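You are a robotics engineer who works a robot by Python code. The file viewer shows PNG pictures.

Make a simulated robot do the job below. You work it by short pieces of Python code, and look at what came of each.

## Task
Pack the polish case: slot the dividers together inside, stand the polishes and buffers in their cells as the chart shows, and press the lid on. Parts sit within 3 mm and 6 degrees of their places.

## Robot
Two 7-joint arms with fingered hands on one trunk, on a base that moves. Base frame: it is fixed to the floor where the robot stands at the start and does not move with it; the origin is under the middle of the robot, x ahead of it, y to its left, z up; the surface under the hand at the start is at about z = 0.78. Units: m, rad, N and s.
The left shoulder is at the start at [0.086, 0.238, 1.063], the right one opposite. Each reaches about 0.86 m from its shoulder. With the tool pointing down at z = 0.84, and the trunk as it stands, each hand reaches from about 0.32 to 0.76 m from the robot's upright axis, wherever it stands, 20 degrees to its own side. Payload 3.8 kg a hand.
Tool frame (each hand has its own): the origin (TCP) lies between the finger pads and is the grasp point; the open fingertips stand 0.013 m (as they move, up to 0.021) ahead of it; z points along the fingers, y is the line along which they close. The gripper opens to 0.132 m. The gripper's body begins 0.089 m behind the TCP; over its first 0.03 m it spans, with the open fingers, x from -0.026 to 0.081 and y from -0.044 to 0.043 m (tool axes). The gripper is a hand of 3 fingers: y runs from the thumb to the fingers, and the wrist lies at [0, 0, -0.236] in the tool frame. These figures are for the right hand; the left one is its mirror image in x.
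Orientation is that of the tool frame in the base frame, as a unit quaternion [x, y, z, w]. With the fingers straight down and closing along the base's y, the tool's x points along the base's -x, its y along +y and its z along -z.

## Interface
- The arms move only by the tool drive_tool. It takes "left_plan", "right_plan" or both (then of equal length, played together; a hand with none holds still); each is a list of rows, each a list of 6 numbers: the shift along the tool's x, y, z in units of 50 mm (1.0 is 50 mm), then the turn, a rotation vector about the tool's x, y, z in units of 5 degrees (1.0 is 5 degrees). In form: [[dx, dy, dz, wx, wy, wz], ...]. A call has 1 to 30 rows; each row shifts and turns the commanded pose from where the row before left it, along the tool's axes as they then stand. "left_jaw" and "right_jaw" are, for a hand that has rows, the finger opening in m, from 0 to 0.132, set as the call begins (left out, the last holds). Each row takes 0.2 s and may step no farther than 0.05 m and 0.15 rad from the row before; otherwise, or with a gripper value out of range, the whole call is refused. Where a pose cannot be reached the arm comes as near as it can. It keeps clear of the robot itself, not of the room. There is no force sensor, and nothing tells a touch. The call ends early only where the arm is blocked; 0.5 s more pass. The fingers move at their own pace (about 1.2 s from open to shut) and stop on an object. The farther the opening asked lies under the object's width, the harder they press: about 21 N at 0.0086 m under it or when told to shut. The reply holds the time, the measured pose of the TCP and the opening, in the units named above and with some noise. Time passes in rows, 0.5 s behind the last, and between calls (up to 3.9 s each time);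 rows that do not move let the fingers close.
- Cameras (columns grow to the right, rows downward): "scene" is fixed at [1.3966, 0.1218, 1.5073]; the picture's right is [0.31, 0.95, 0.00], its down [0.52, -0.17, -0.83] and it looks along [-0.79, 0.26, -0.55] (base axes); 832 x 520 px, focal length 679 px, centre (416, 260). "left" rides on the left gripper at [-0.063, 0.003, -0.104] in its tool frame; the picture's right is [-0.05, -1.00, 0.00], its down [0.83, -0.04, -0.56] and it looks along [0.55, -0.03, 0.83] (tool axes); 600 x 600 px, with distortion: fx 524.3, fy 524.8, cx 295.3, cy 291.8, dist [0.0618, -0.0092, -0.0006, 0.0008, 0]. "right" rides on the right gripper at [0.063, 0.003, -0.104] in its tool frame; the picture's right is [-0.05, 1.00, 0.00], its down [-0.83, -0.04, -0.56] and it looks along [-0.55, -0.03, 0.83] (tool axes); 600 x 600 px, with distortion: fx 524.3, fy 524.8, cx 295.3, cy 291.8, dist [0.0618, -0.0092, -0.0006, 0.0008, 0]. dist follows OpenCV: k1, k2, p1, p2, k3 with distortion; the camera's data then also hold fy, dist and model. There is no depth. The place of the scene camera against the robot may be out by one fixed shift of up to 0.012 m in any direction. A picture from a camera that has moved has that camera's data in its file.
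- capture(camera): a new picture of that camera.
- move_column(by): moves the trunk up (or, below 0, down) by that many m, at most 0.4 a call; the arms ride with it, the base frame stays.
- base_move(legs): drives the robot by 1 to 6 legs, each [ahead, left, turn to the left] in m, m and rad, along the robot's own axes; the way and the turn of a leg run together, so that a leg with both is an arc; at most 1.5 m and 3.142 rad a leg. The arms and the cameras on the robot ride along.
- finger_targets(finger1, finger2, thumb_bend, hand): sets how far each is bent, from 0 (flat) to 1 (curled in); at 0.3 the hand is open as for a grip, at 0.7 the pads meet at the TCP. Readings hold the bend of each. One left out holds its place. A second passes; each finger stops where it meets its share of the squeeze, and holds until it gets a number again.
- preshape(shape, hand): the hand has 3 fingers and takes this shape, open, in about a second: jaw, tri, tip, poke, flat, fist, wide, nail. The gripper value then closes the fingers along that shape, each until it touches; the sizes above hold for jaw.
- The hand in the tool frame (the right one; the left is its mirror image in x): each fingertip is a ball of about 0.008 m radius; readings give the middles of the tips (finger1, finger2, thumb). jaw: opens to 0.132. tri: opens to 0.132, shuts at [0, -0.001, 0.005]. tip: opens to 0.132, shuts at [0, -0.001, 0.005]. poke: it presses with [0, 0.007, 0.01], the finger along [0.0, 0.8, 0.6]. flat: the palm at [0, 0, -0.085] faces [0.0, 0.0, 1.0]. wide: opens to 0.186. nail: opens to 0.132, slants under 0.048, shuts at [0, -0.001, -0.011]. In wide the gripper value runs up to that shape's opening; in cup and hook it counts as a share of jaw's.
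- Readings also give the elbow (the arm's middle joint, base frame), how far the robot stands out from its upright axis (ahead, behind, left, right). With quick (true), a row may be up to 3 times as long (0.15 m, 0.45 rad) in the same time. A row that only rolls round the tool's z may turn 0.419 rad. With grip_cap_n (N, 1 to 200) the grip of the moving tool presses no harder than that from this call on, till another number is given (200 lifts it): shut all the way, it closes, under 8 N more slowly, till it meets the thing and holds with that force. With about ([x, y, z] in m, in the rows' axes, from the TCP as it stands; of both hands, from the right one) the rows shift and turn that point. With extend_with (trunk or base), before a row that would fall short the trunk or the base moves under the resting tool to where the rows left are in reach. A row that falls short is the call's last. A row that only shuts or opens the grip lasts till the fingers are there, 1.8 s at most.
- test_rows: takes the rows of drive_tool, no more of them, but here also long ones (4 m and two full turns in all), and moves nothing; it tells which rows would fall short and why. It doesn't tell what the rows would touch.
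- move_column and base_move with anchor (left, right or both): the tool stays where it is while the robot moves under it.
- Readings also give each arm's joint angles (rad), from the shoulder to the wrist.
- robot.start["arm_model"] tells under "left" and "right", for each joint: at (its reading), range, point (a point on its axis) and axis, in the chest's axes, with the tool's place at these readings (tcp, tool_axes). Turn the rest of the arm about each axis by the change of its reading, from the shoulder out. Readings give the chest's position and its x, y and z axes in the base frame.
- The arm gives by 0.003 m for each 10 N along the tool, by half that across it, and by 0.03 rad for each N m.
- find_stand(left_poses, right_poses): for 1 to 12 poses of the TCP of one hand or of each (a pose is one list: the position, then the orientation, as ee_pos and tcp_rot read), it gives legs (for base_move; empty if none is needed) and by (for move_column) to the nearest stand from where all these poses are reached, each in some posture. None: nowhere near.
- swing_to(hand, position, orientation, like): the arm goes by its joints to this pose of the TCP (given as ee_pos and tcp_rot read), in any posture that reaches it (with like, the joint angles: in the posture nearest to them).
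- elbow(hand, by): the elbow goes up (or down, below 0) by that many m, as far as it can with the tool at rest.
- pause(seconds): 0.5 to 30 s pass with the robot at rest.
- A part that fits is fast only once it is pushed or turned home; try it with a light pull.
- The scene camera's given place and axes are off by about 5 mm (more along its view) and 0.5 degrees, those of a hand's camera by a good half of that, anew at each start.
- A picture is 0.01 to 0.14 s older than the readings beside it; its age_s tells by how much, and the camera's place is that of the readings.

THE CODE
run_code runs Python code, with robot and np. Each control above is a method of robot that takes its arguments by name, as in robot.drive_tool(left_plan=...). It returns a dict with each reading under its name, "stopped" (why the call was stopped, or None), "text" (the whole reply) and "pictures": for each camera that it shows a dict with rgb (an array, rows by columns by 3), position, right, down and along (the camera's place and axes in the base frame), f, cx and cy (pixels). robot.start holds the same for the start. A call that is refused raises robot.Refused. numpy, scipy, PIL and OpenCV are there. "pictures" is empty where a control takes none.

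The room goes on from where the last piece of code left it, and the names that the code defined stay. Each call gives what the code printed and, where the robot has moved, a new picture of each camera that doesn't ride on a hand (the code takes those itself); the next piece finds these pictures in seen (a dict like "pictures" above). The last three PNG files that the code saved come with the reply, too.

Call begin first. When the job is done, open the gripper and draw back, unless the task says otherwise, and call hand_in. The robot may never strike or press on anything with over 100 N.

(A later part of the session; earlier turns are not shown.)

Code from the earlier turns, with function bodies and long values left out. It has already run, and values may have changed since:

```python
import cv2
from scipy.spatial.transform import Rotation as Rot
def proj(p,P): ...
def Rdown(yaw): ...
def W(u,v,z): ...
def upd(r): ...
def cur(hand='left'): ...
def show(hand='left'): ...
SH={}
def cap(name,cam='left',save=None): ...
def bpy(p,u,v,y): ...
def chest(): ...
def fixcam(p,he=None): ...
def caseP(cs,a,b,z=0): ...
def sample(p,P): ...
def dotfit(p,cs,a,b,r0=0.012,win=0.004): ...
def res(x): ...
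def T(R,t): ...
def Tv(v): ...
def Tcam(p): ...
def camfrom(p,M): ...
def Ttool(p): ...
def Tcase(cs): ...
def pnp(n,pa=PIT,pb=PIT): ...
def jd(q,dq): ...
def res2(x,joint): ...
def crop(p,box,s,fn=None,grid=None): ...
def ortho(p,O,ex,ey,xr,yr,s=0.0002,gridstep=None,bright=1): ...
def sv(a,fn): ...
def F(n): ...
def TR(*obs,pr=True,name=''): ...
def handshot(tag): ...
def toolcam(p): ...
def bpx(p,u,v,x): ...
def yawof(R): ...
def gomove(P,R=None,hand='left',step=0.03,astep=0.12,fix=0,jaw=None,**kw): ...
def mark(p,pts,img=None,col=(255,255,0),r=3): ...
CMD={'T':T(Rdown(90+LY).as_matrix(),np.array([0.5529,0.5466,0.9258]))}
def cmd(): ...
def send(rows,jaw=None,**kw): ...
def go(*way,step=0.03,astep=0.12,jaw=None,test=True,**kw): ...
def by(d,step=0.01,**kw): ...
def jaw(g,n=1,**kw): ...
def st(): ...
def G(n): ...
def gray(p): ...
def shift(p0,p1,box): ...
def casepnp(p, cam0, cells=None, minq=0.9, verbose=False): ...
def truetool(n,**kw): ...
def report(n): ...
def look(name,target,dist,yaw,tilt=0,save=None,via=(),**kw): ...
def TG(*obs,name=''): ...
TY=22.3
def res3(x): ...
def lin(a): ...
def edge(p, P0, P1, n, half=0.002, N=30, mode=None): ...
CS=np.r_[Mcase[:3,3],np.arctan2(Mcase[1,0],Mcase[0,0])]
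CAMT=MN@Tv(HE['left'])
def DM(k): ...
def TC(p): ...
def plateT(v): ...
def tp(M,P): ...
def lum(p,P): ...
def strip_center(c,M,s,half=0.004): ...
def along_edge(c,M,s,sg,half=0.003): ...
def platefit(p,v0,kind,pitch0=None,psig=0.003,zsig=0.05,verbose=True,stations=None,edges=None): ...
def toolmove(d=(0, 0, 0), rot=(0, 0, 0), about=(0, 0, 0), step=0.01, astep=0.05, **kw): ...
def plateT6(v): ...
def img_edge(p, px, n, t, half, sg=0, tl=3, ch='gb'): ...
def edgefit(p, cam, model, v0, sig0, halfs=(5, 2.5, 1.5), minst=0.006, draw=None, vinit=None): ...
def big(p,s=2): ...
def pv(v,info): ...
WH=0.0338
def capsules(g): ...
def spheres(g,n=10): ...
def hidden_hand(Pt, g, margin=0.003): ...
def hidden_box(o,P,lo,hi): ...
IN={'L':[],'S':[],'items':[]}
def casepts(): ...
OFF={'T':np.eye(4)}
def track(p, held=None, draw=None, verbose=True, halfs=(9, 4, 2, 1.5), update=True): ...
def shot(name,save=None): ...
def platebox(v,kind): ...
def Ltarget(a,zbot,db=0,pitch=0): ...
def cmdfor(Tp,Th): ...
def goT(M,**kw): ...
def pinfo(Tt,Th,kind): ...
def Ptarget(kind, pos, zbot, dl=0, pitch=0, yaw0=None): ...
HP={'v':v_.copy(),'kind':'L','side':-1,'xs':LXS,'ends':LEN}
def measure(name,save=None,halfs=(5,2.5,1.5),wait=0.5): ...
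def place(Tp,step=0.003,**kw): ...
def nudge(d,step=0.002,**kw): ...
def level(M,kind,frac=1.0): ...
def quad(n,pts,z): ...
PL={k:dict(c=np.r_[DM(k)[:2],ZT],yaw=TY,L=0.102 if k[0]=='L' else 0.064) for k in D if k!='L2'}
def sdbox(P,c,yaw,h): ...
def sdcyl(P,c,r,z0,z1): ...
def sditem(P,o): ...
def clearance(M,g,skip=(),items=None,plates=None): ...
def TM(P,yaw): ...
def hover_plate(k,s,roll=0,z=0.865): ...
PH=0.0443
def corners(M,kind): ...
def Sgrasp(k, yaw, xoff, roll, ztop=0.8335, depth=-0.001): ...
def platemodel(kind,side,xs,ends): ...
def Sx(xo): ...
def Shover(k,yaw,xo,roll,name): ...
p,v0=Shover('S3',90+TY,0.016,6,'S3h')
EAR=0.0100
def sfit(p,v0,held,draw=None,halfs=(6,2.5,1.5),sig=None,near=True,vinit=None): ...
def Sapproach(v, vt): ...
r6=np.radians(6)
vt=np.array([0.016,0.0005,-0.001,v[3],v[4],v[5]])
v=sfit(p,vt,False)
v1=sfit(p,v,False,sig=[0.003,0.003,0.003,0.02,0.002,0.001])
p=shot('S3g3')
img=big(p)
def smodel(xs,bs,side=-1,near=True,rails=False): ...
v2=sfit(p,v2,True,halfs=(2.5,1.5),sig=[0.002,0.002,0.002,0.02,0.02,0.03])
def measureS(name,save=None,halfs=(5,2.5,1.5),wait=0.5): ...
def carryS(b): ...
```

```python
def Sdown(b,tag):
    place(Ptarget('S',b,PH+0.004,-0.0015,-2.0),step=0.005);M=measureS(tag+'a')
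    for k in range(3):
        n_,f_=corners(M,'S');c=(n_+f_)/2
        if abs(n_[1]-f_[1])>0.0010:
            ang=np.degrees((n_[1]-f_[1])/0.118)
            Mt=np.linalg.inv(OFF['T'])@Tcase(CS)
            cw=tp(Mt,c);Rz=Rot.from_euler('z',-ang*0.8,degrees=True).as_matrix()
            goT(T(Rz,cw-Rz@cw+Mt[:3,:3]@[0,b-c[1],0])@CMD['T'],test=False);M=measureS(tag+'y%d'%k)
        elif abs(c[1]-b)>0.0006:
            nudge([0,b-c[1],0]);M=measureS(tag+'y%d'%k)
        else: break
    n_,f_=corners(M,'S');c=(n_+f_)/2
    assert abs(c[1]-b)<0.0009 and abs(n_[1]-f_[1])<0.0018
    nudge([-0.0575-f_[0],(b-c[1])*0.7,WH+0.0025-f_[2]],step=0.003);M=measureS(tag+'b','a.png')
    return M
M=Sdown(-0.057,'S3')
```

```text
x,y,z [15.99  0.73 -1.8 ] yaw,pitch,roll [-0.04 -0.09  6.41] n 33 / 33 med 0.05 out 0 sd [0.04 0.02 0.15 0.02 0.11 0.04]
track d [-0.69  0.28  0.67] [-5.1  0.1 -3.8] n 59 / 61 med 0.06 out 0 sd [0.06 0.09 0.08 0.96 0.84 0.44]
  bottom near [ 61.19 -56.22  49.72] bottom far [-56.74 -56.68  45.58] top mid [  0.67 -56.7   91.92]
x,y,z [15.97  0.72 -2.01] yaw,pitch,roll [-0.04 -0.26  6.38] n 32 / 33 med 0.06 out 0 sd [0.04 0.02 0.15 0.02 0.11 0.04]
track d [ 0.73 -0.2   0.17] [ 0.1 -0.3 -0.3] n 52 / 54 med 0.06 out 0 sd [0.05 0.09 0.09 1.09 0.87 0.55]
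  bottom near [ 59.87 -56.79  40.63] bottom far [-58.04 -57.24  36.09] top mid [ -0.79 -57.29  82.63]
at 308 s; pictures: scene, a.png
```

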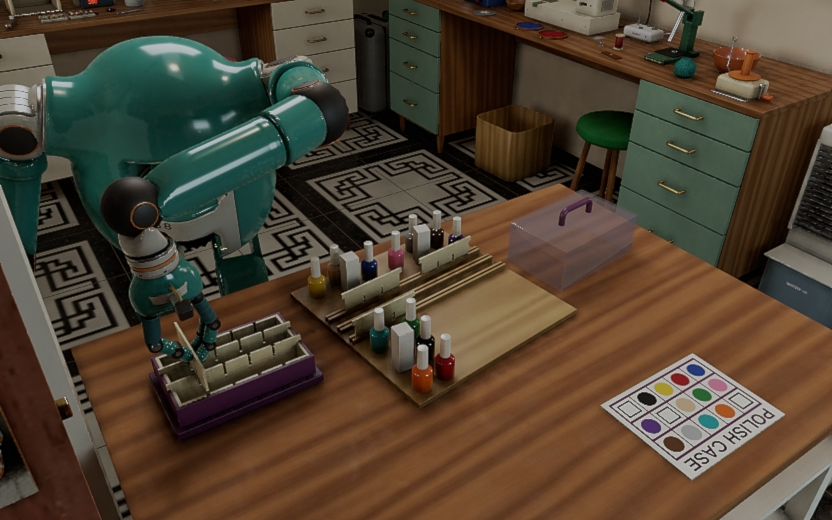

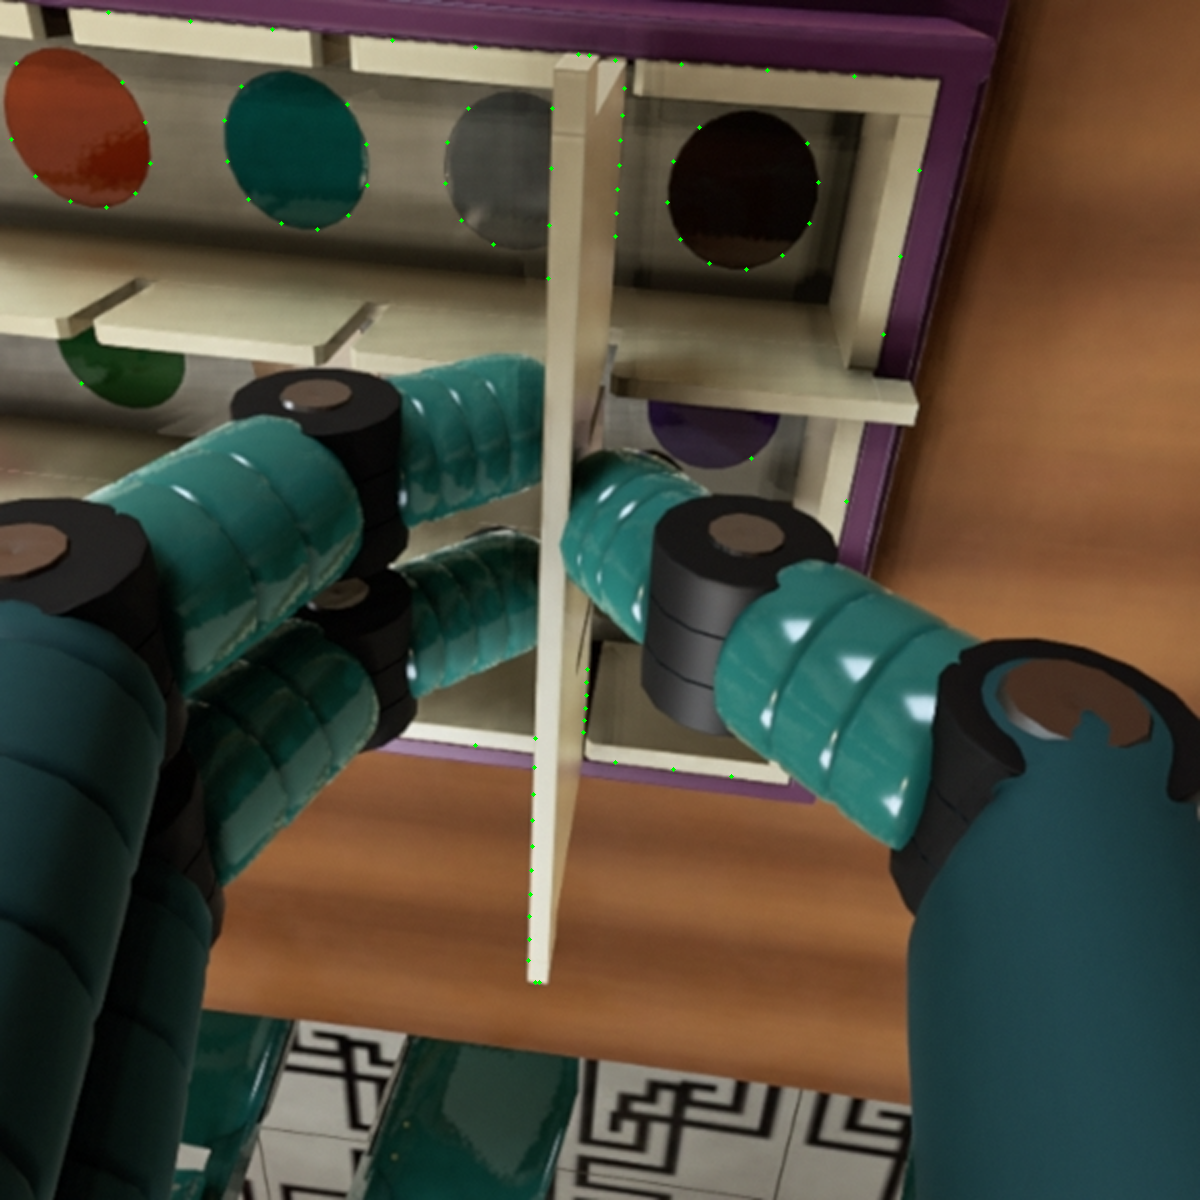

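```python
def Senter(M,b,tag):
    n_,f_=corners(M,'S');c=(n_+f_)/2
    dz=min(f_[2]-WH+0.0025,n_[2]-WH-0.0015)
    nudge([np.clip(-0.058-f_[0],-.001,.001),np.clip(b-c[1],-.0004,.0004),-dz]);M=measureS(tag+'c')
    n_,f_=corners(M,'S');c=(n_+f_)/2
    assert f_[2]<WH-0.001 and n_[2]>WH
    if f_[0]>-0.0588:
        nudge([-0.0591-f_[0],np.clip(b-c[1],-.0004,.0004),0]);M=measureS(tag+'d')
    n_,f_=corners(M,'S')
    assert n_[0]<0.0593
    level(M,'S',0.9);M=measureS(tag+'e','a.png')
    return M
M=Senter(M,-0.057,'S3')
```

```text
x,y,z [15.98  0.73 -1.97] yaw,pitch,roll [-0.04 -0.23  6.35] n 33 / 33 med 0.07 out 0 sd [0.04 0.02 0.15 0.02 0.11 0.04]
track d [ 0.08 -0.14 -0.35] [0.1 0.1 0.3] n 49 / 52 med 0.05 out 0 sd [0.05 0.09 0.08 1.12 0.84 0.55]
  bottom near [ 59.78 -56.93  36.1 ] bottom far [-58.13 -57.35  31.64] top mid [ -0.85 -57.44  78.14]
x,y,z [15.99  0.73 -1.86] yaw,pitch,roll [-0.04 -0.14  6.36] n 33 / 33 med 0.08 out 0 sd [0.04 0.02 0.15 0.02 0.11 0.04]
track d [-1.09 -0.09 -0.09] [-0.2  0.3  0.1] n 50 / 52 med 0.07 out 1 sd [0.05 0.09 0.08 1.11 0.85 0.55]
  bottom near [ 59.82 -56.88  35.99] bottom far [-58.11 -57.3   31.77] top mid [ -0.73 -57.39  78.15]
Traceback (most recent call last):
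  File "code63", line 14, in <module>
    M=Senter(M,-0.057,'S3')
  File "code63", line 11, in Senter
    assert n_[0]<0.0593
           ^^^^^^^^^^^^
AssertionError
at 310 s; pictures: scene
```

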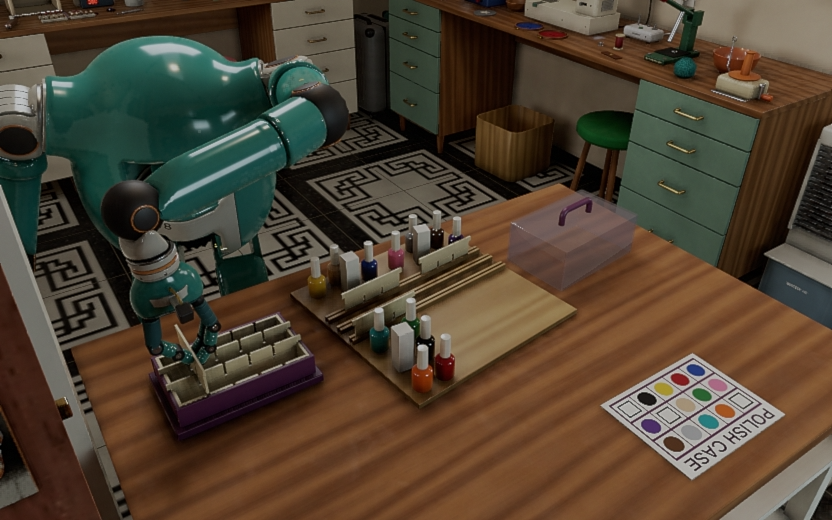

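```python
nudge([-0.0008,0,0]);M=measureS('S3d2')
crop(SH['S3d2'],(260,10,340,70),12,'a.png')
```

```text
x,y,z [16.    0.75 -1.8 ] yaw,pitch,roll [ 0.08 -0.13  6.22] n 32 / 33 med 0.06 out 0 sd [0.05 0.02 0.15 0.02 0.13 0.04]
track d [ 0.61 -0.25 -0.1 ] [ 0.3 -1.1 -0.4] n 48 / 52 med 0.08 out 0 sd [0.05 0.09 0.08 1.13 0.88 0.58]
  bottom near [ 58.43 -57.12  36.01] bottom far [-59.49 -57.34  31.69] top mid [ -2.16 -57.63  78.12]
at 311 s; pictures: scene, a.png
```

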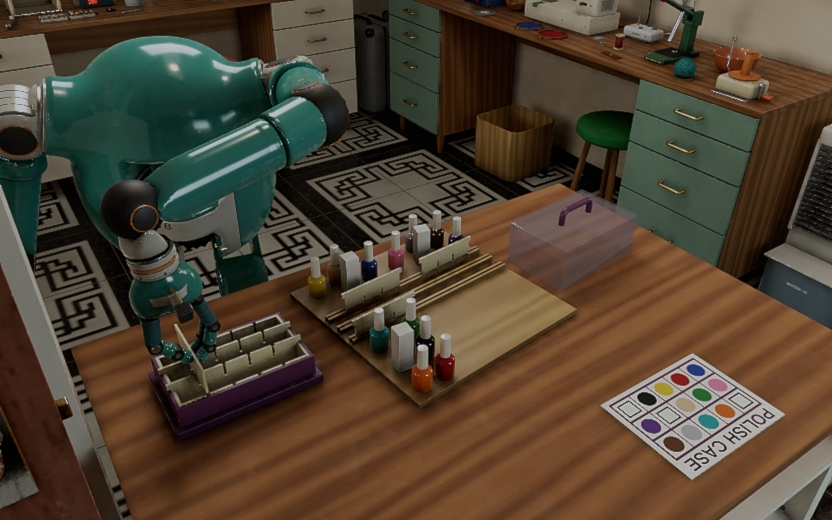

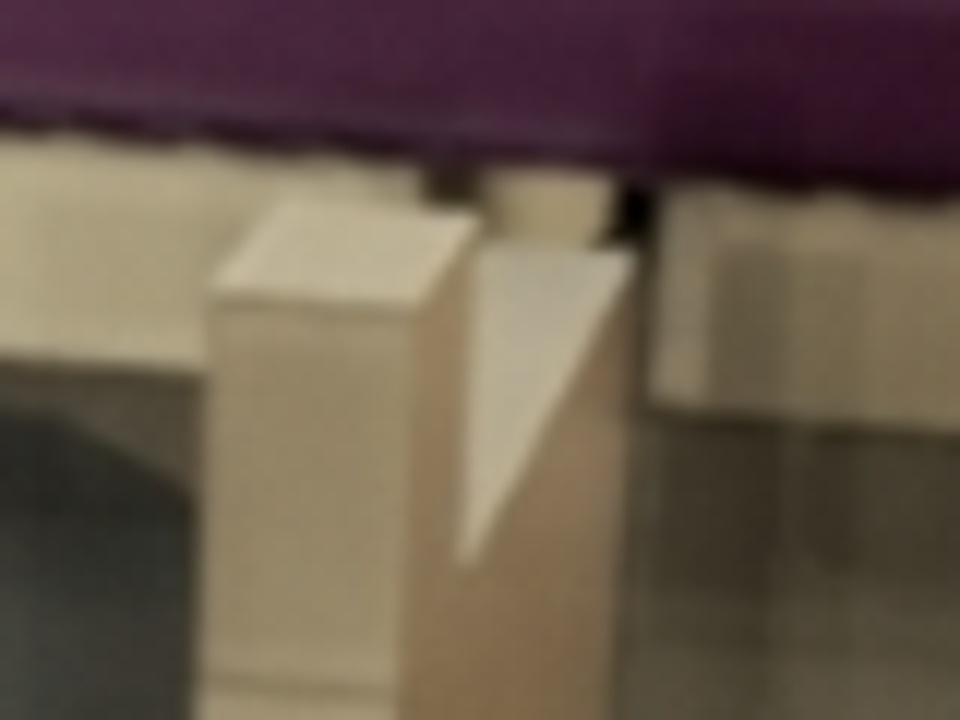

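```python
level(M,'S',0.9);M=measureS('S3e')
def Slower(M,b,tag,zmin=0.0165):
    for k in range(7):
        zb=tp(M,[0,0,PH])[2];v0=HP['v'].copy()
        if zb<zmin+0.001: break
        c=tp(M,[0,0,PH*0.8])
        nudge([np.clip(-c[0],-.0005,.0005),np.clip(b-c[1],-.0004,.0004),-min(0.004,zb-zmin)]);M=measureS(tag+'f%d'%k,'a.png')
        if abs(HP['v'][2]-v0[2])>0.001 or abs(HP['v'][4]-v0[4])>0.015 or zb-tp(M,[0,0,PH])[2]<0.4*min(0.004,zb-zmin)-0.0005: print('slip or stuck');return M,False
    return M,True
n_,f_=corners(M,'S')
if n_[2]<WH-0.0005: M,ok=Slower(M,-0.057,'S3')
```

```text
x,y,z [16.02  0.73 -1.8 ] yaw,pitch,roll [-0.04 -0.13  6.35] n 32 / 33 med 0.05 out 0 sd [0.05 0.02 0.15 0.02 0.12 0.04]
track d [ 0.3   0.27 -0.01] [-0.2 -0.7  8.8] n 47 / 49 med 0.06 out 1 sd [0.04 0.09 0.09 1.15 0.87 0.59]
  bottom near [ 58.19 -57.19  32.17] bottom far [-59.81 -56.66  31.75] top mid [ -0.97 -57.22  76.26]
x,y,z [16.09  0.51 -1.06] yaw,pitch,roll [-0.33  0.19  6.15] n 32 / 33 med 0.09 out 1 sd [0.04 0.02 0.17 0.02 0.14 0.05]
track d [-0.17 -0.39  0.82] [ 0.3 -0.2 -0.3] n 47 / 48 med 0.06 out 2 sd [0.04 0.09 0.09 1.16 0.83 0.55]
  bottom near [ 58.58 -57.13  26.26] bottom far [-59.42 -57.3   26.4 ] top mid [ -0.37 -57.65  70.63]
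x,y,z [16.07  0.53 -1.1 ] yaw,pitch,roll [-0.3   0.21  6.28] n 32 / 33 med 0.09 out 0 sd [0.05 0.02 0.32 0.02 0.27 0.05]
track d [ 0.2   0.23 -1.06] [-0.4 -0.1  0.1] n 46 / 46 med 0.07 out 2 sd [0.04 0.08 0.09 1.18 0.82 0.56]
  bottom near [ 58.8  -56.81  23.37] bottom far [-59.2  -56.91  23.53] top mid [ -0.14 -57.22  67.75]
x,y,z [16.13  0.53 -0.54] yaw,pitch,roll [-0.33  0.74  6.33] n 32 / 33 med 0.11 out 3 sd [0.04 0.02 0.18 0.02 0.14 0.05]
track d [0.14 0.11 0.87] [-0.   0.6  0.1] n 45 / 46 med 0.08 out 2 sd [0.03 0.09 0.09 1.38 0.86 0.57]
  bottom near [ 58.36 -56.53  17.41] bottom far [-59.63 -56.83  18.72] top mid [ -0.14 -57.    62.36]
x,y,z [16.16  0.54 -0.2 ] yaw,pitch,roll [-0.27  1.79  6.21] n 31 / 33 med 0.08 out 2 sd [0.04 0.02 0.19 0.02 0.16 0.05]
track d [ 0.06 -0.2  -0.68] [0.4 0.2 0. ] n 45 / 46 med 0.07 out 2 sd [0.03 0.09 0.09 1.38 0.87 0.57]
  bottom near [ 57.92 -56.88  15.08] bottom far [-60.03 -57.29  18.58] top mid [  0.27 -57.47  61.11]
slip or stuck
at 318 s; pictures: scene, a.png
```

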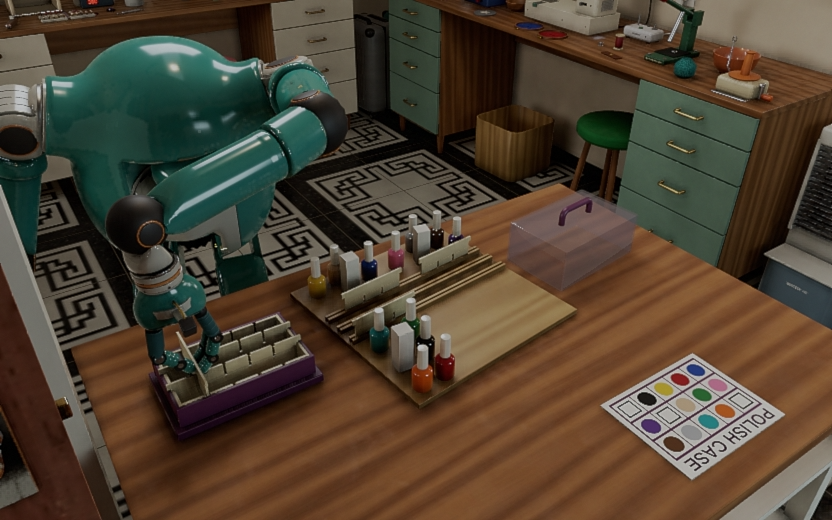

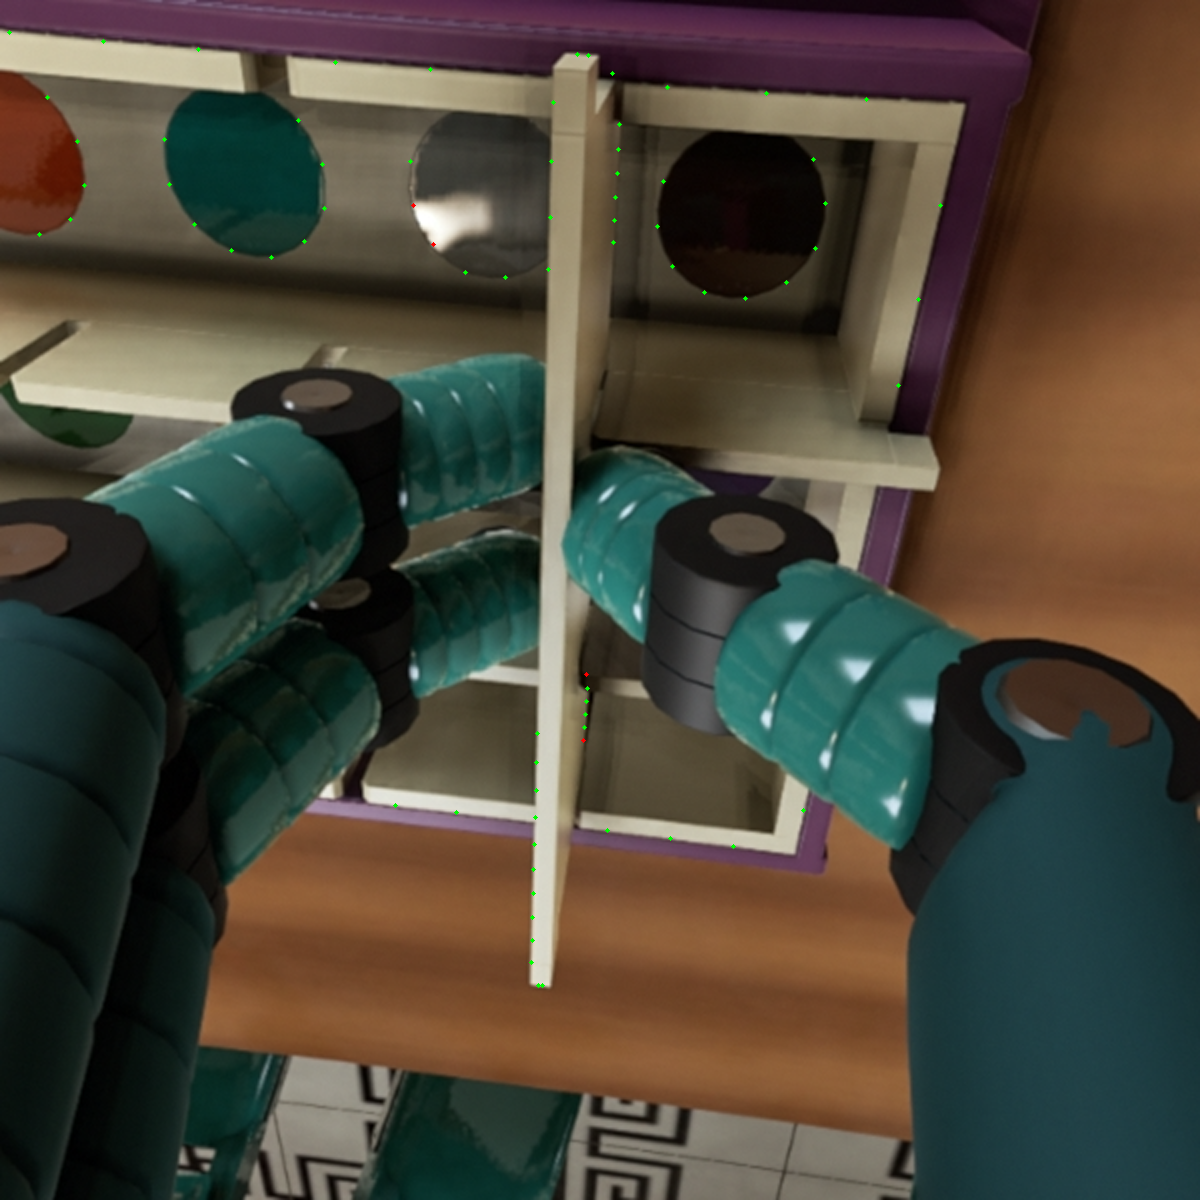

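```python
jaw(0.009,n=3)
p=shot('S3r0');img=big(p)
Tt=track(p,[(plateT6(HP['v']),[-0.07,-0.006,-0.001],[0.07,0.006,0.07])],draw=img)
for P in proj(camfrom(p,Tt@CAMT),[[0.064,-0.057,PH],[-0.064,-0.057,PH]]): cv2.circle(img,(int(P[0]*2+.5),int(P[1]*2+.5)),3,(255,0,255),1)
sv(img,'a.png')
```

```text
track d [-0.44  0.02  0.03] [ 0.  -0.8 -0.2] n 44 / 45 med 0.08 out 3 sd [0.03 0.09 0.09 1.41 0.89 0.58]
at 319 s; pictures: scene, a.png
```

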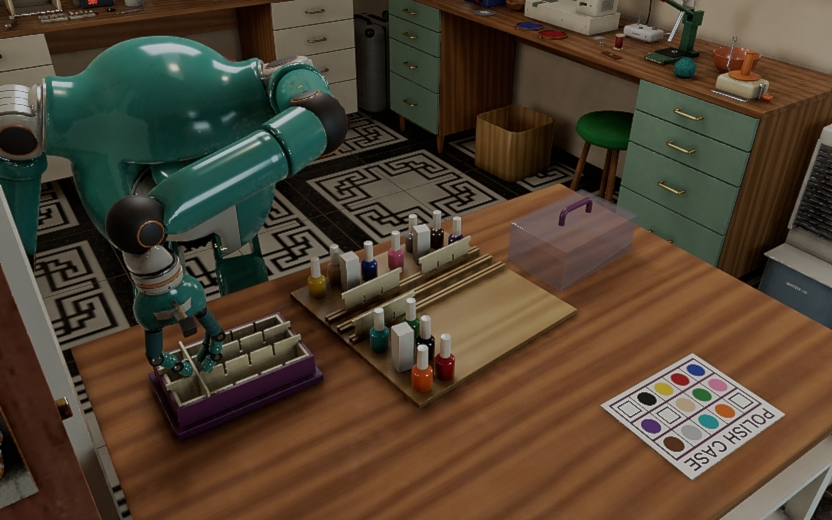

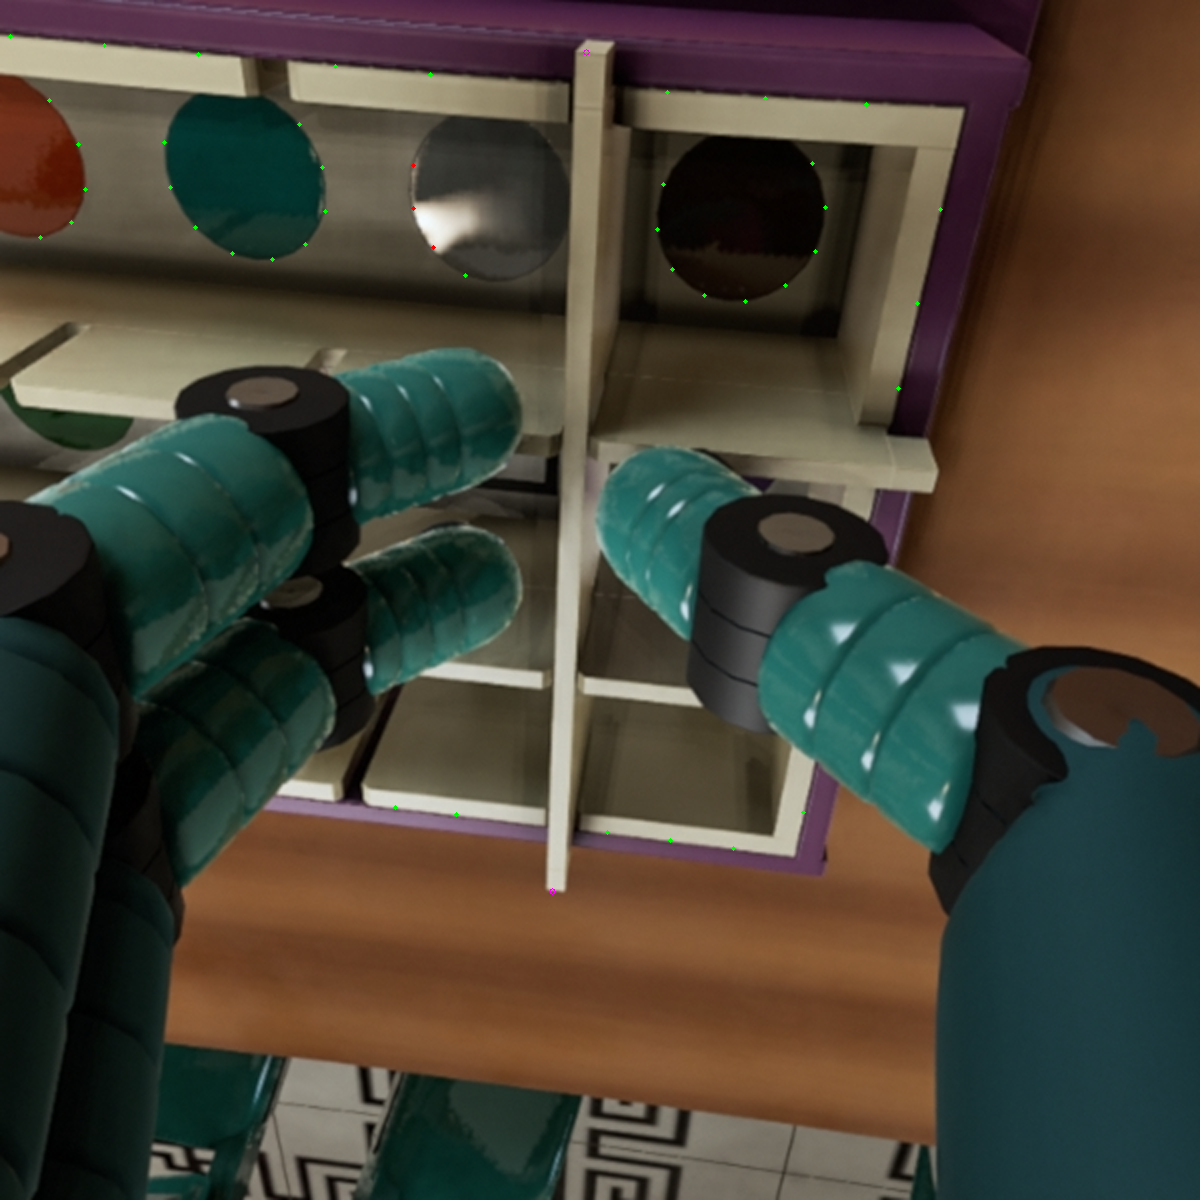

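```python
IN['S'].append(-0.057)
by([0,0,0.05],step=0.02)
for k,skip in (('S4',['S4']),('S1',['S1','S4']),('S2',['S2','S4'])):
    for yaw in (90+TY,TY-90):
        best=[]
        for xo in (0.015,0.018,0.021,0.024):
            for roll in (-15,-12,-9,9,12,15):
                c_=clearance(Sgrasp(k,yaw,xo,roll),0.009,skip)[0];best.append((xo,roll,float(c_[0]),c_[1]))
        print(k,round(yaw),[b for b in best if b[2]>3])
for xo in (-0.012,-0.009,-0.006): print(xo,clearance(Sgrasp('S4',90+TY,xo,0),0.009,['S4'])[:2])
```

```text
S4 112 [(0.015, -15, 5.1, 'green'), (0.018, -15, 5.2, 'green'), (0.021, -15, 5.6, 'green'), (0.021, -12, 3.1, 'green'), (0.024, -15, 6.5, 'green'), (0.024, -12, 4.0, 'green')]
S4 -68 []
S1 112 [(0.024, 9, 3.2, 'buf1'), (0.024, 12, 3.6, 'buf1'), (0.024, 15, 4.4, 'buf1')]
S1 -68 []
S2 112 [(0.015, 12, 3.8, 'buf2'), (0.015, 15, 4.6, 'buf2')]
S2 -68 []
-0.012 [(np.float64(9.6), 'teal'), (np.float64(11.3), 'green')]
-0.009 [(np.float64(8.5), 'green'), (np.float64(12.2), 'teal')]
-0.006 [(np.float64(5.7), 'green'), (np.float64(14.6), 'teal')]
at 320 s; pictures: scene
```

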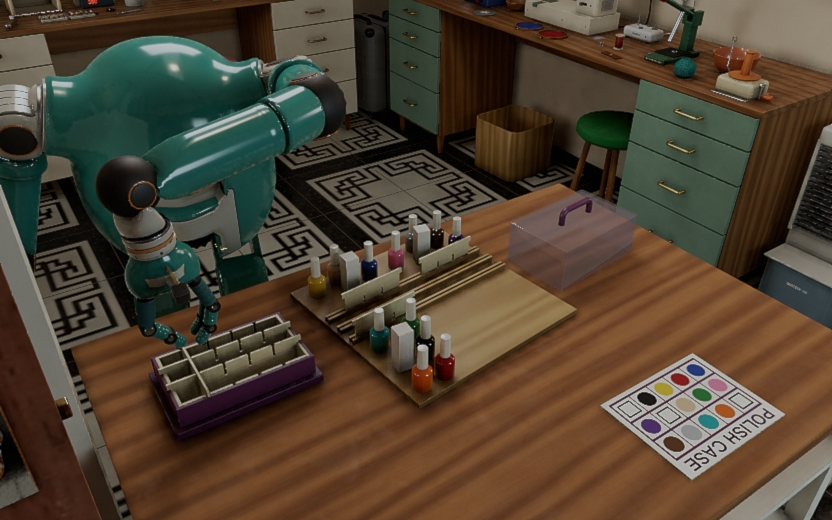

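```python
for k,skip in (('S4',['S4']),('S1',['S1','S4']),('S2',['S2','S4'])):
    for yaw in (90+TY,TY-90):
        for roll in (6,10):
            print(k,round(yaw),roll,[(round(xo*1000),float(clearance(Sgrasp(k,yaw,xo,roll),0.009,skip)[0][0])) for xo in np.arange(0.012,0.05,0.004)])
```

```text
S4 112 6 [(12, -12.1), (16, -12.1), (20, -12.1), (24, -9.5), (28, -5.6), (32, -1.7), (36, 2.3), (40, 6.2), (44, 10.2), (48, 14.2)]
S4 112 10 [(12, -13.8), (16, -15.4), (20, -13.8), (24, -9.8), (28, -5.8), (32, -1.8), (36, 2.2), (40, 6.1), (44, 10.1), (48, 14.1)]
S4 -68 6 [(12, -2.0), (16, -5.9), (20, -9.6), (24, -12.5), (28, -13.3), (32, -11.3), (36, -8.0), (40, -5.9), (44, -9.6), (48, -12.5)]
S4 -68 10 [(12, -1.2), (16, -5.0), (20, -8.3), (24, -10.8), (28, -10.9), (32, -9.7), (36, -6.9), (40, -5.0), (44, -8.3), (48, -10.8)]
S1 112 6 [(12, -8.9), (16, -5.2), (20, -1.3), (24, 2.7), (28, 4.3), (32, 5.0), (36, 6.4), (40, 6.3), (44, 5.0), (48, 4.3)]
S1 112 10 [(12, -7.7), (16, -4.5), (20, -0.7), (24, 3.3), (28, 7.2), (32, 8.8), (36, 10.0), (40, 9.9), (44, 8.8), (48, 8.2)]
S1 -68 6 [(12, -14.6), (16, -14.1), (20, -13.6), (24, -12.5), (28, -8.7), (32, -4.7), (36, -0.7), (40, 3.3), (44, 7.3), (48, 11.3)]
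S1 -68 10 [(12, -16.6), (16, -16.6), (20, -16.0), (24, -12.4), (28, -8.6), (32, -4.6), (36, -0.6), (40, 3.4), (44, 7.4), (48, 11.4)]
S2 112 6 [(12, -0.9), (16, 2.8), (20, -0.9), (24, -4.4), (28, -7.3), (32, -9.4), (36, -11.6), (40, -15.5), (44, -12.8), (48, -10.1)]
S2 112 10 [(12, 0.4), (16, 3.2), (20, -0.4), (24, -3.8), (28, -6.9), (32, -8.9), (36, -11.7), (40, -15.6), (44, -12.9), (48, -9.3)]
S2 -68 6 [(12, -13.9), (16, -17.0), (20, -18.3), (24, -17.1), (28, -17.1), (32, -14.4), (36, -11.2), (40, -7.6), (44, -3.6), (48, 0.4)]
S2 -68 10 [(12, -15.2), (16, -18.2), (20, -19.9), (24, -19.9), (28, -17.4), (32, -14.2), (36, -10.9), (40, -7.5), (44, -3.5), (48, 0.5)]
at 320 s; pictures: none, as the robot has not moved
```

```python
def Sx(xo):
    xs=[s for s in np.arange(-0.061,0.062,0.005) if -0.051<s+xo<-0.026 or s+xo>0.028]
    bs=[s for s in np.arange(-0.056,0.057,0.003) if (-0.047<s+xo<0.003 or s+xo>0.052) and abs(abs(s)-0.019)>0.005]
    return xs,bs
FL={'corner':True}
def smodel(xs,bs,side=-1,near=True,rails=False):
    def model(v):
        M=plateT6(v);ex,ey,ez=M[:3,:3].T;E=[]
        for s in xs: E.append((tp(M,[s,-side*0.0015,0]),ex,-side*ey,0,0.25))
        for s in bs: E.append((tp(M,[s,side*0.0015,PH]),ex,side*ey,0,0.3))
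        if near:
            for y in (-0.0005,0.0005): E.append((tp(M,[-0.064,y,EAR]),ey,ex,0,0.3,2))
            if bs: E.append((tp(M,[-0.059,side*0.0002,PH]),ey,ex,0,0.3 if FL['corner'] and abs(v[5])>0.085 else 0,2))
        for y in (-0.0003,0.0003): E.append((tp(M,[0.064,y,0]),ey,ex,0,0.3,1))
        return E
    return model
def Spre(k,xo,roll):
    p,v0=Shover(k,90+TY,xo,roll,k+'h')
    img=big(p);v=sfit(p,v0,False,img,halfs=(8,3,1.5))
    r6=np.radians(roll)
    vt=np.array([xo,-np.sin(r6)*0.016,-0.001+np.cos(r6)*0.016,v[3],v[4],v[5]])
    assert np.linalg.norm(v[:3]-v0[:3])<0.004
    goT(Sapproach(v,vt),step=0.01,test=False);upd(robot.pause(seconds=0.5))
    p=shot(k+'h2');img=big(p);v=sfit(p,vt,False,img);sv(img,'a.png')
    return v
v=Spre('S4',0.042,6)
```

```text
x,y,z [42.26 -1.93 35.93] yaw,pitch,roll [ 0.4  -0.01  6.  ] n 19 / 19 med 0.05 out 0 sd [0.1  0.03 0.23 0.06 0.11 0.01]
x,y,z [42.36 -2.02 14.81] yaw,pitch,roll [ 0.45 -0.01  6.  ] n 19 / 19 med 0.09 out 0 sd [0.12 0.03 0.22 0.06 0.11 0.01]
at 327 s; pictures: scene, a.png
```

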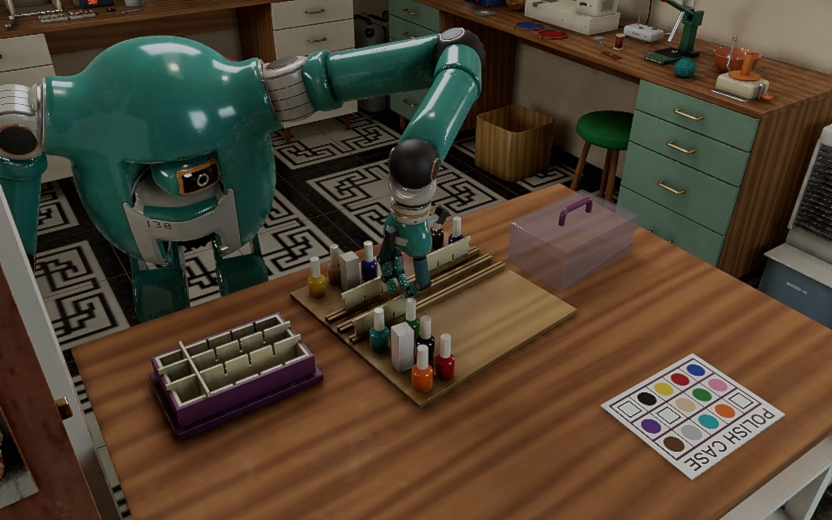

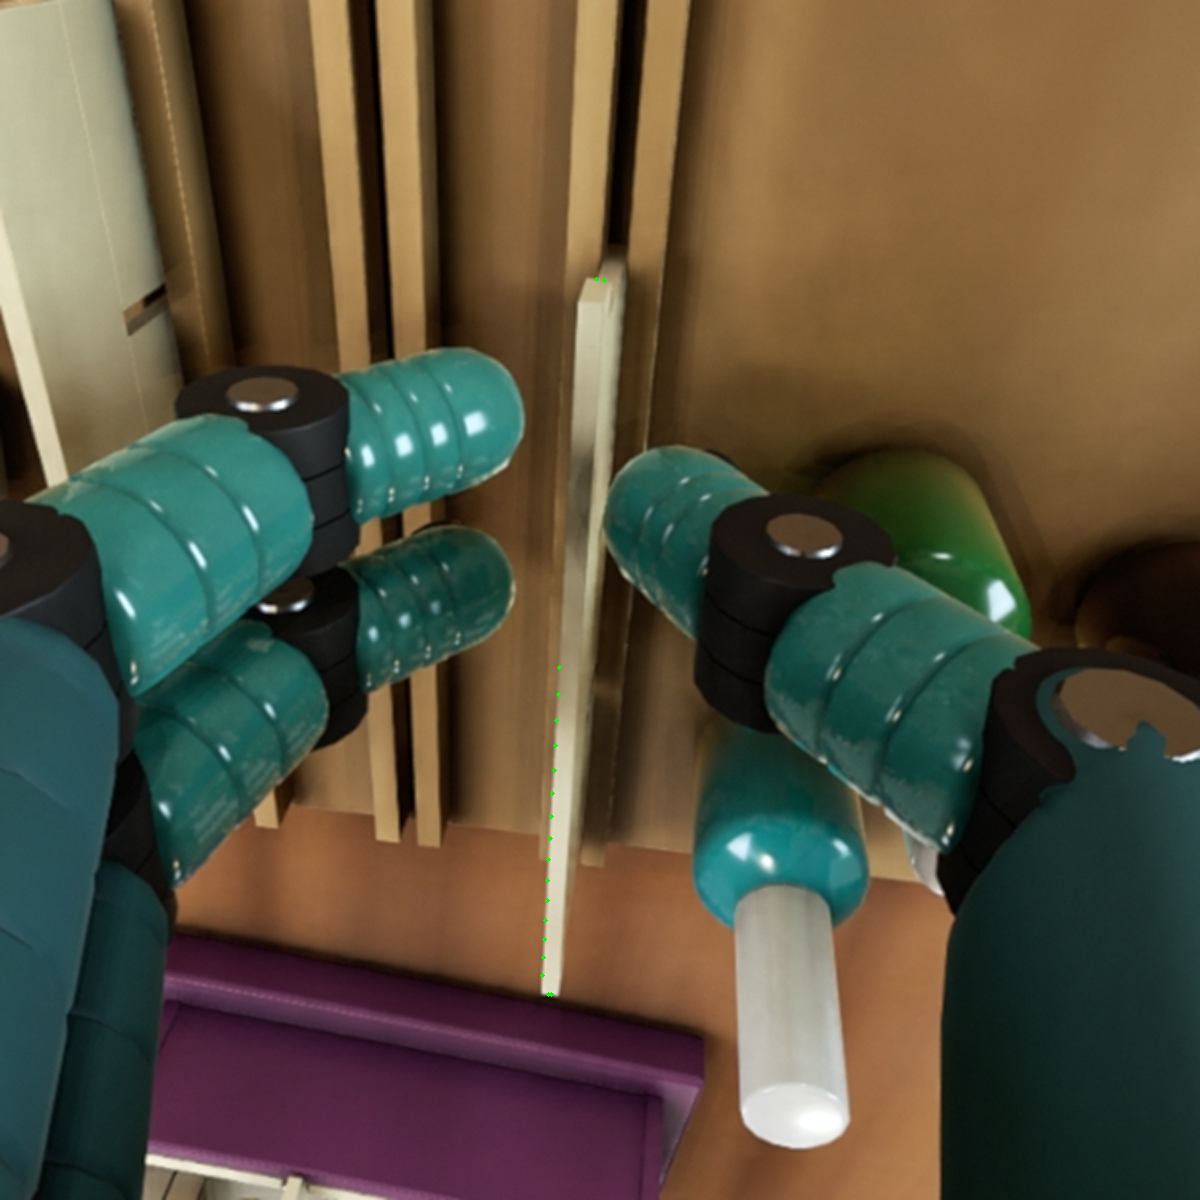

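```python
def Sgrip(k,v,xo):
    vt=np.array([xo,0.0066*np.sin(v[5])+xo*v[3],-0.001,v[3],v[4],v[5]])
    goT(Sapproach(v,vt),step=0.005,test=False);upd(robot.pause(seconds=0.5))
    p=shot(k+'g0','b.png');v=sfit(p,vt,False)
    assert abs(v[1]-vt[1])<0.0015 and abs(v[2]+0.001)<0.002
    jaw(0.0,n=2);st()
    p=shot(k+'g1');v1=sfit(p,v,False,sig=[0.003,0.003,0.003,0.02,0.002,0.001])
    by([0,0,0.015],step=0.005);by([0,0,0.09],step=0.02);del PL[k]
    upd(robot.pause(seconds=0.5));FL['corner']=True
    p=shot(k+'g3');img=big(p);v2=sfit(p,v1,True,img,sig=[0.002,0.002,0.001,0.02,0.02,0.03])
    sv(img[:,300:900],'a.png');HP.update(v=v2.copy(),kind='S')
    return v2
v2=Sgrip('S4',v,0.042)
```

```text
x,y,z [41.54  1.15 -1.7 ] yaw,pitch,roll [ 0.45 -0.    6.  ] n 19 / 19 med 0.08 out 0 sd [0.12 0.03 0.21 0.05 0.11 0.01]
cmd [0.5133 0.3819 0.8305] yaw 112.30 read-cmd mm [-0.2  1.1  2.3] mrad [ 1.  7. 10.] gap 0.0001 q [2.096, 1.58, -1.763, 1.868, -1.285, 1.323, 1.049] t 329.7
x,y,z [42.11  1.03 -1.28] yaw,pitch,roll [ 0.37 -0.01  6.  ] n 19 / 19 med 0.04 out 0 sd [0.12 0.03 0.21 0.05 0.11 0.06]
x,y,z [41.92  0.83 -1.8 ] yaw,pitch,roll [ 0.09 -0.22  6.48] n 39 / 39 med 0.07 out 0 sd [0.09 0.02 0.2  0.03 0.13 0.04]
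at 333 s; pictures: scene, b.png, a.png
```

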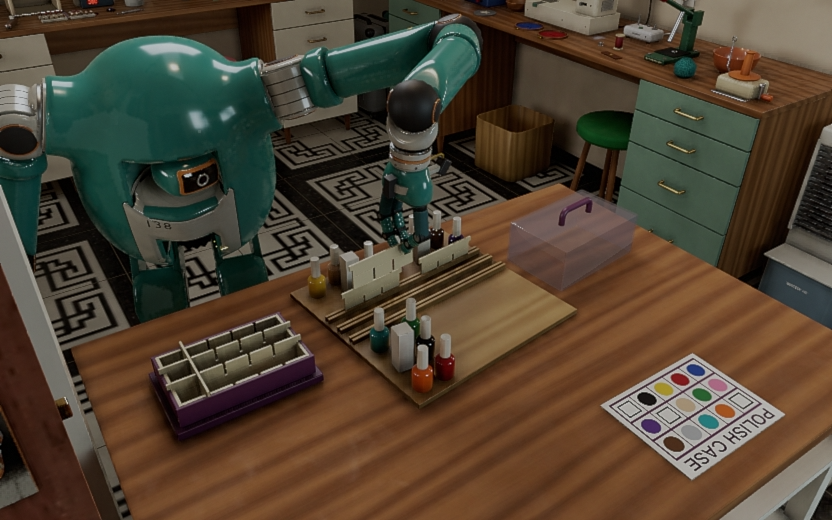

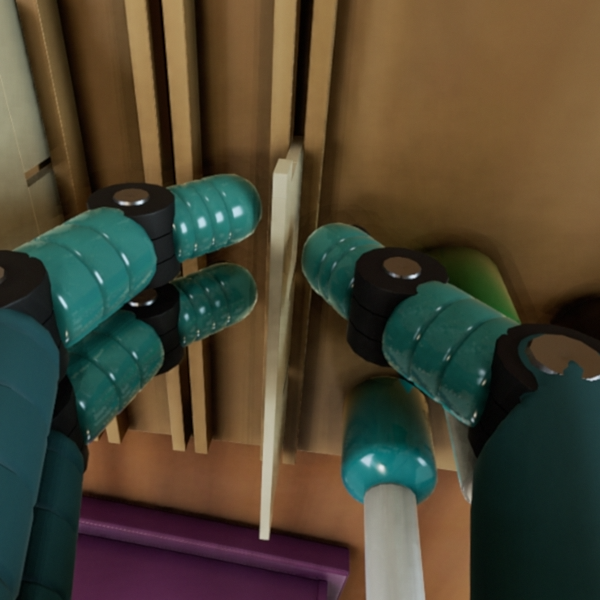

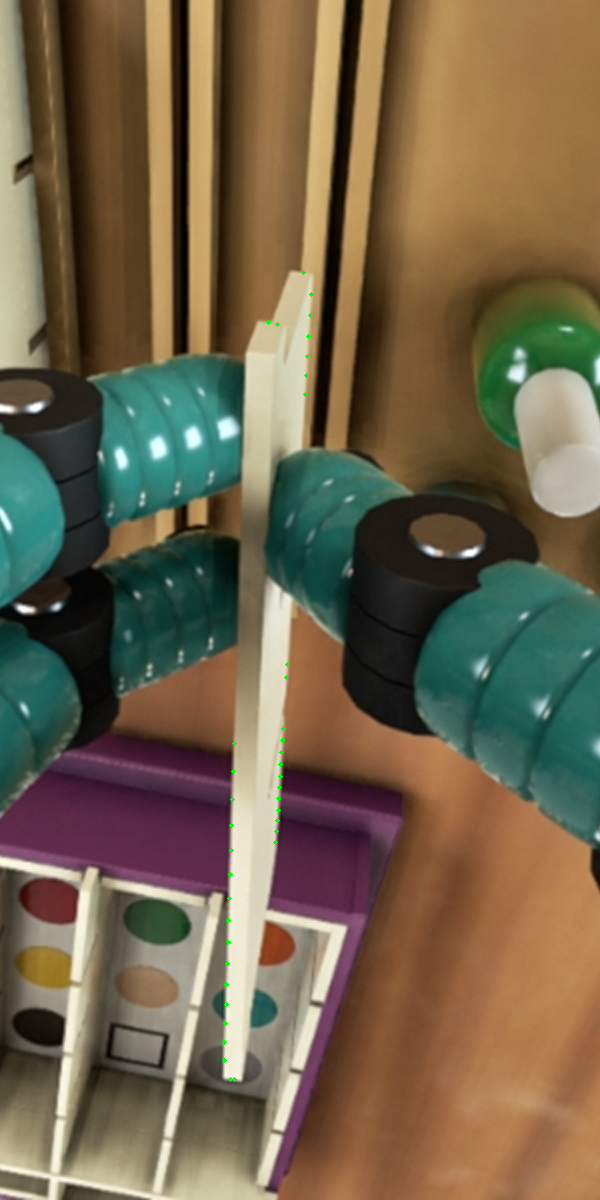

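```python
def sfit(p,v0,held,draw=None,halfs=(6,2.5,1.5),sig=None,near=True,vinit=None):
    xs,bs=Sx(v0[0])
    if not held: bs=[]
    sig=sig or ([0.003,0.003,0.003,0.02,0.002,1e-4] if not held else [0.002,0.002,0.0003,0.02,0.02,0.03])
    xo=v0[0]
    def a2b(v):
        w=np.array(v,float);w[2]=v[2]+xo*v[4];w[0]=v[0]+0.006*v[4];return w
    def b2a(w):
        v=np.array(w,float);v[2]=w[2]-xo*w[4];v[0]=w[0]-0.006*w[4];return v
    m=smodel(xs,bs,near=near)
    w,info=edgefit(p,TC(p),lambda w:m(b2a(w)),a2b(v0),sig,halfs=halfs,minst=0.002,draw=draw,vinit=None if vinit is None else a2b(vinit))
    v=b2a(w);pv(v,info)
    return v
def measureS(name,save=None,halfs=(5,2.5,1.5),wait=0.5):
    if wait: upd(robot.pause(seconds=wait))
    p=shot(name);img=big(p)
    v0=HP['v'].copy()
    Mp=np.linalg.inv(Tcase(CS))@OFF['T']@p['cmd']@plateT6(v0);FL['corner']=corners(Mp,'S')[0][2]>WH-0.0005
    v=sfit(p,v0,True,img,halfs=(4,2,1.5),sig=[0.001,0.002,0.0002,0.02,0.01,0.02])
    HP['v']=v
    Tt=track(p,[(plateT6(v),[-0.066,-0.004,-0.001],[0.066,0.004,PH+0.001])],draw=img,halfs=halfs)
    M=pinfo(Tt,plateT6(v),'S')
    if save: sv(img,save)
    return M
def Senter(M,b,tag):
    n_,f_=corners(M,'S');c=(n_+f_)/2
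    dz=min(f_[2]-WH+0.0025,n_[2]-WH-0.0015)
    nudge([np.clip(-0.058-f_[0],-.001,.001),np.clip(b-c[1],-.0004,.0004),-dz]);M=measureS(tag+'c')
    n_,f_=corners(M,'S');c=(n_+f_)/2
    assert f_[2]<WH-0.001 and n_[2]>WH
    for k in range(4):
        if n_[0]<0.0591: break
        nudge([max(0.0589-n_[0],-0.0012) if k==0 else -0.0005,np.clip(b-c[1],-.0003,.0003),0]);M=measureS(tag+'d%d'%k)
        n_,f_=corners(M,'S');c=(n_+f_)/2
    assert n_[0]<0.0593
    level(M,'S',0.9);M=measureS(tag+'e','a.png')
    return M
carryS(-0.019)
M=measureS('S4i0',halfs=(9,4,2,1.5));st()
M=Sdown(-0.019,'S4')
```

```text
x,y,z [41.84  0.58 -1.79] yaw,pitch,roll [-0.04 -0.22  6.23] n 37 / 38 med 0.06 out 0 sd [0.07 0.02 0.16 0.03 0.08 0.04]
track d [-0.64 -0.73  0.42] [ 2.8  4.3 -2.9] n 47 / 54 med 0.07 out 3 sd [0.07 0.23 0.09 1.81 0.93 0.76]
  bottom near [ 61.05 -19.66  63.8 ] bottom far [-56.89 -20.31  60.11] top mid [  0.69 -20.05 106.23]
cmd [0.6215 0.0882 0.9008] yaw 16.05 read-cmd mm [ 3.5 -0.2  0. ] mrad [-0. -0.  5.] gap 0.0 q [2.258, 0.668, -1.58, 1.255, -1.311, 1.574, -0.25] t 339.0
x,y,z [41.85  0.57 -1.76] yaw,pitch,roll [-0.03 -0.2   6.2 ] n 37 / 38 med 0.06 out 1 sd [0.07 0.02 0.16 0.03 0.08 0.05]
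track d [ 0.32  0.7  -0.67] [-2.   3.9 -5.1] n 49 / 51 med 0.07 out 4 sd [0.05 0.18 0.09 1.61 0.86 0.71]
  bottom near [ 59.96 -18.2   50.98] bottom far [-57.98 -18.83  47.29] top mid [ -0.4  -18.63  93.41]
x,y,z [41.87  0.58 -1.77] yaw,pitch,roll [-0.03 -0.21  6.17] n 36 / 38 med 0.10 out 2 sd [0.07 0.02 0.16 0.03 0.08 0.05]
track d [ 0.98 -0.59  0.23] [0.2 0.  0.1] n 46 / 47 med 0.07 out 1 sd [0.04 0.15 0.08 1.51 0.77 0.72]
  bottom near [ 59.41 -19.08  39.7 ] bottom far [-58.53 -19.68  35.98] top mid [ -0.96 -19.51  82.12]
at 342 s; pictures: scene, a.png
```

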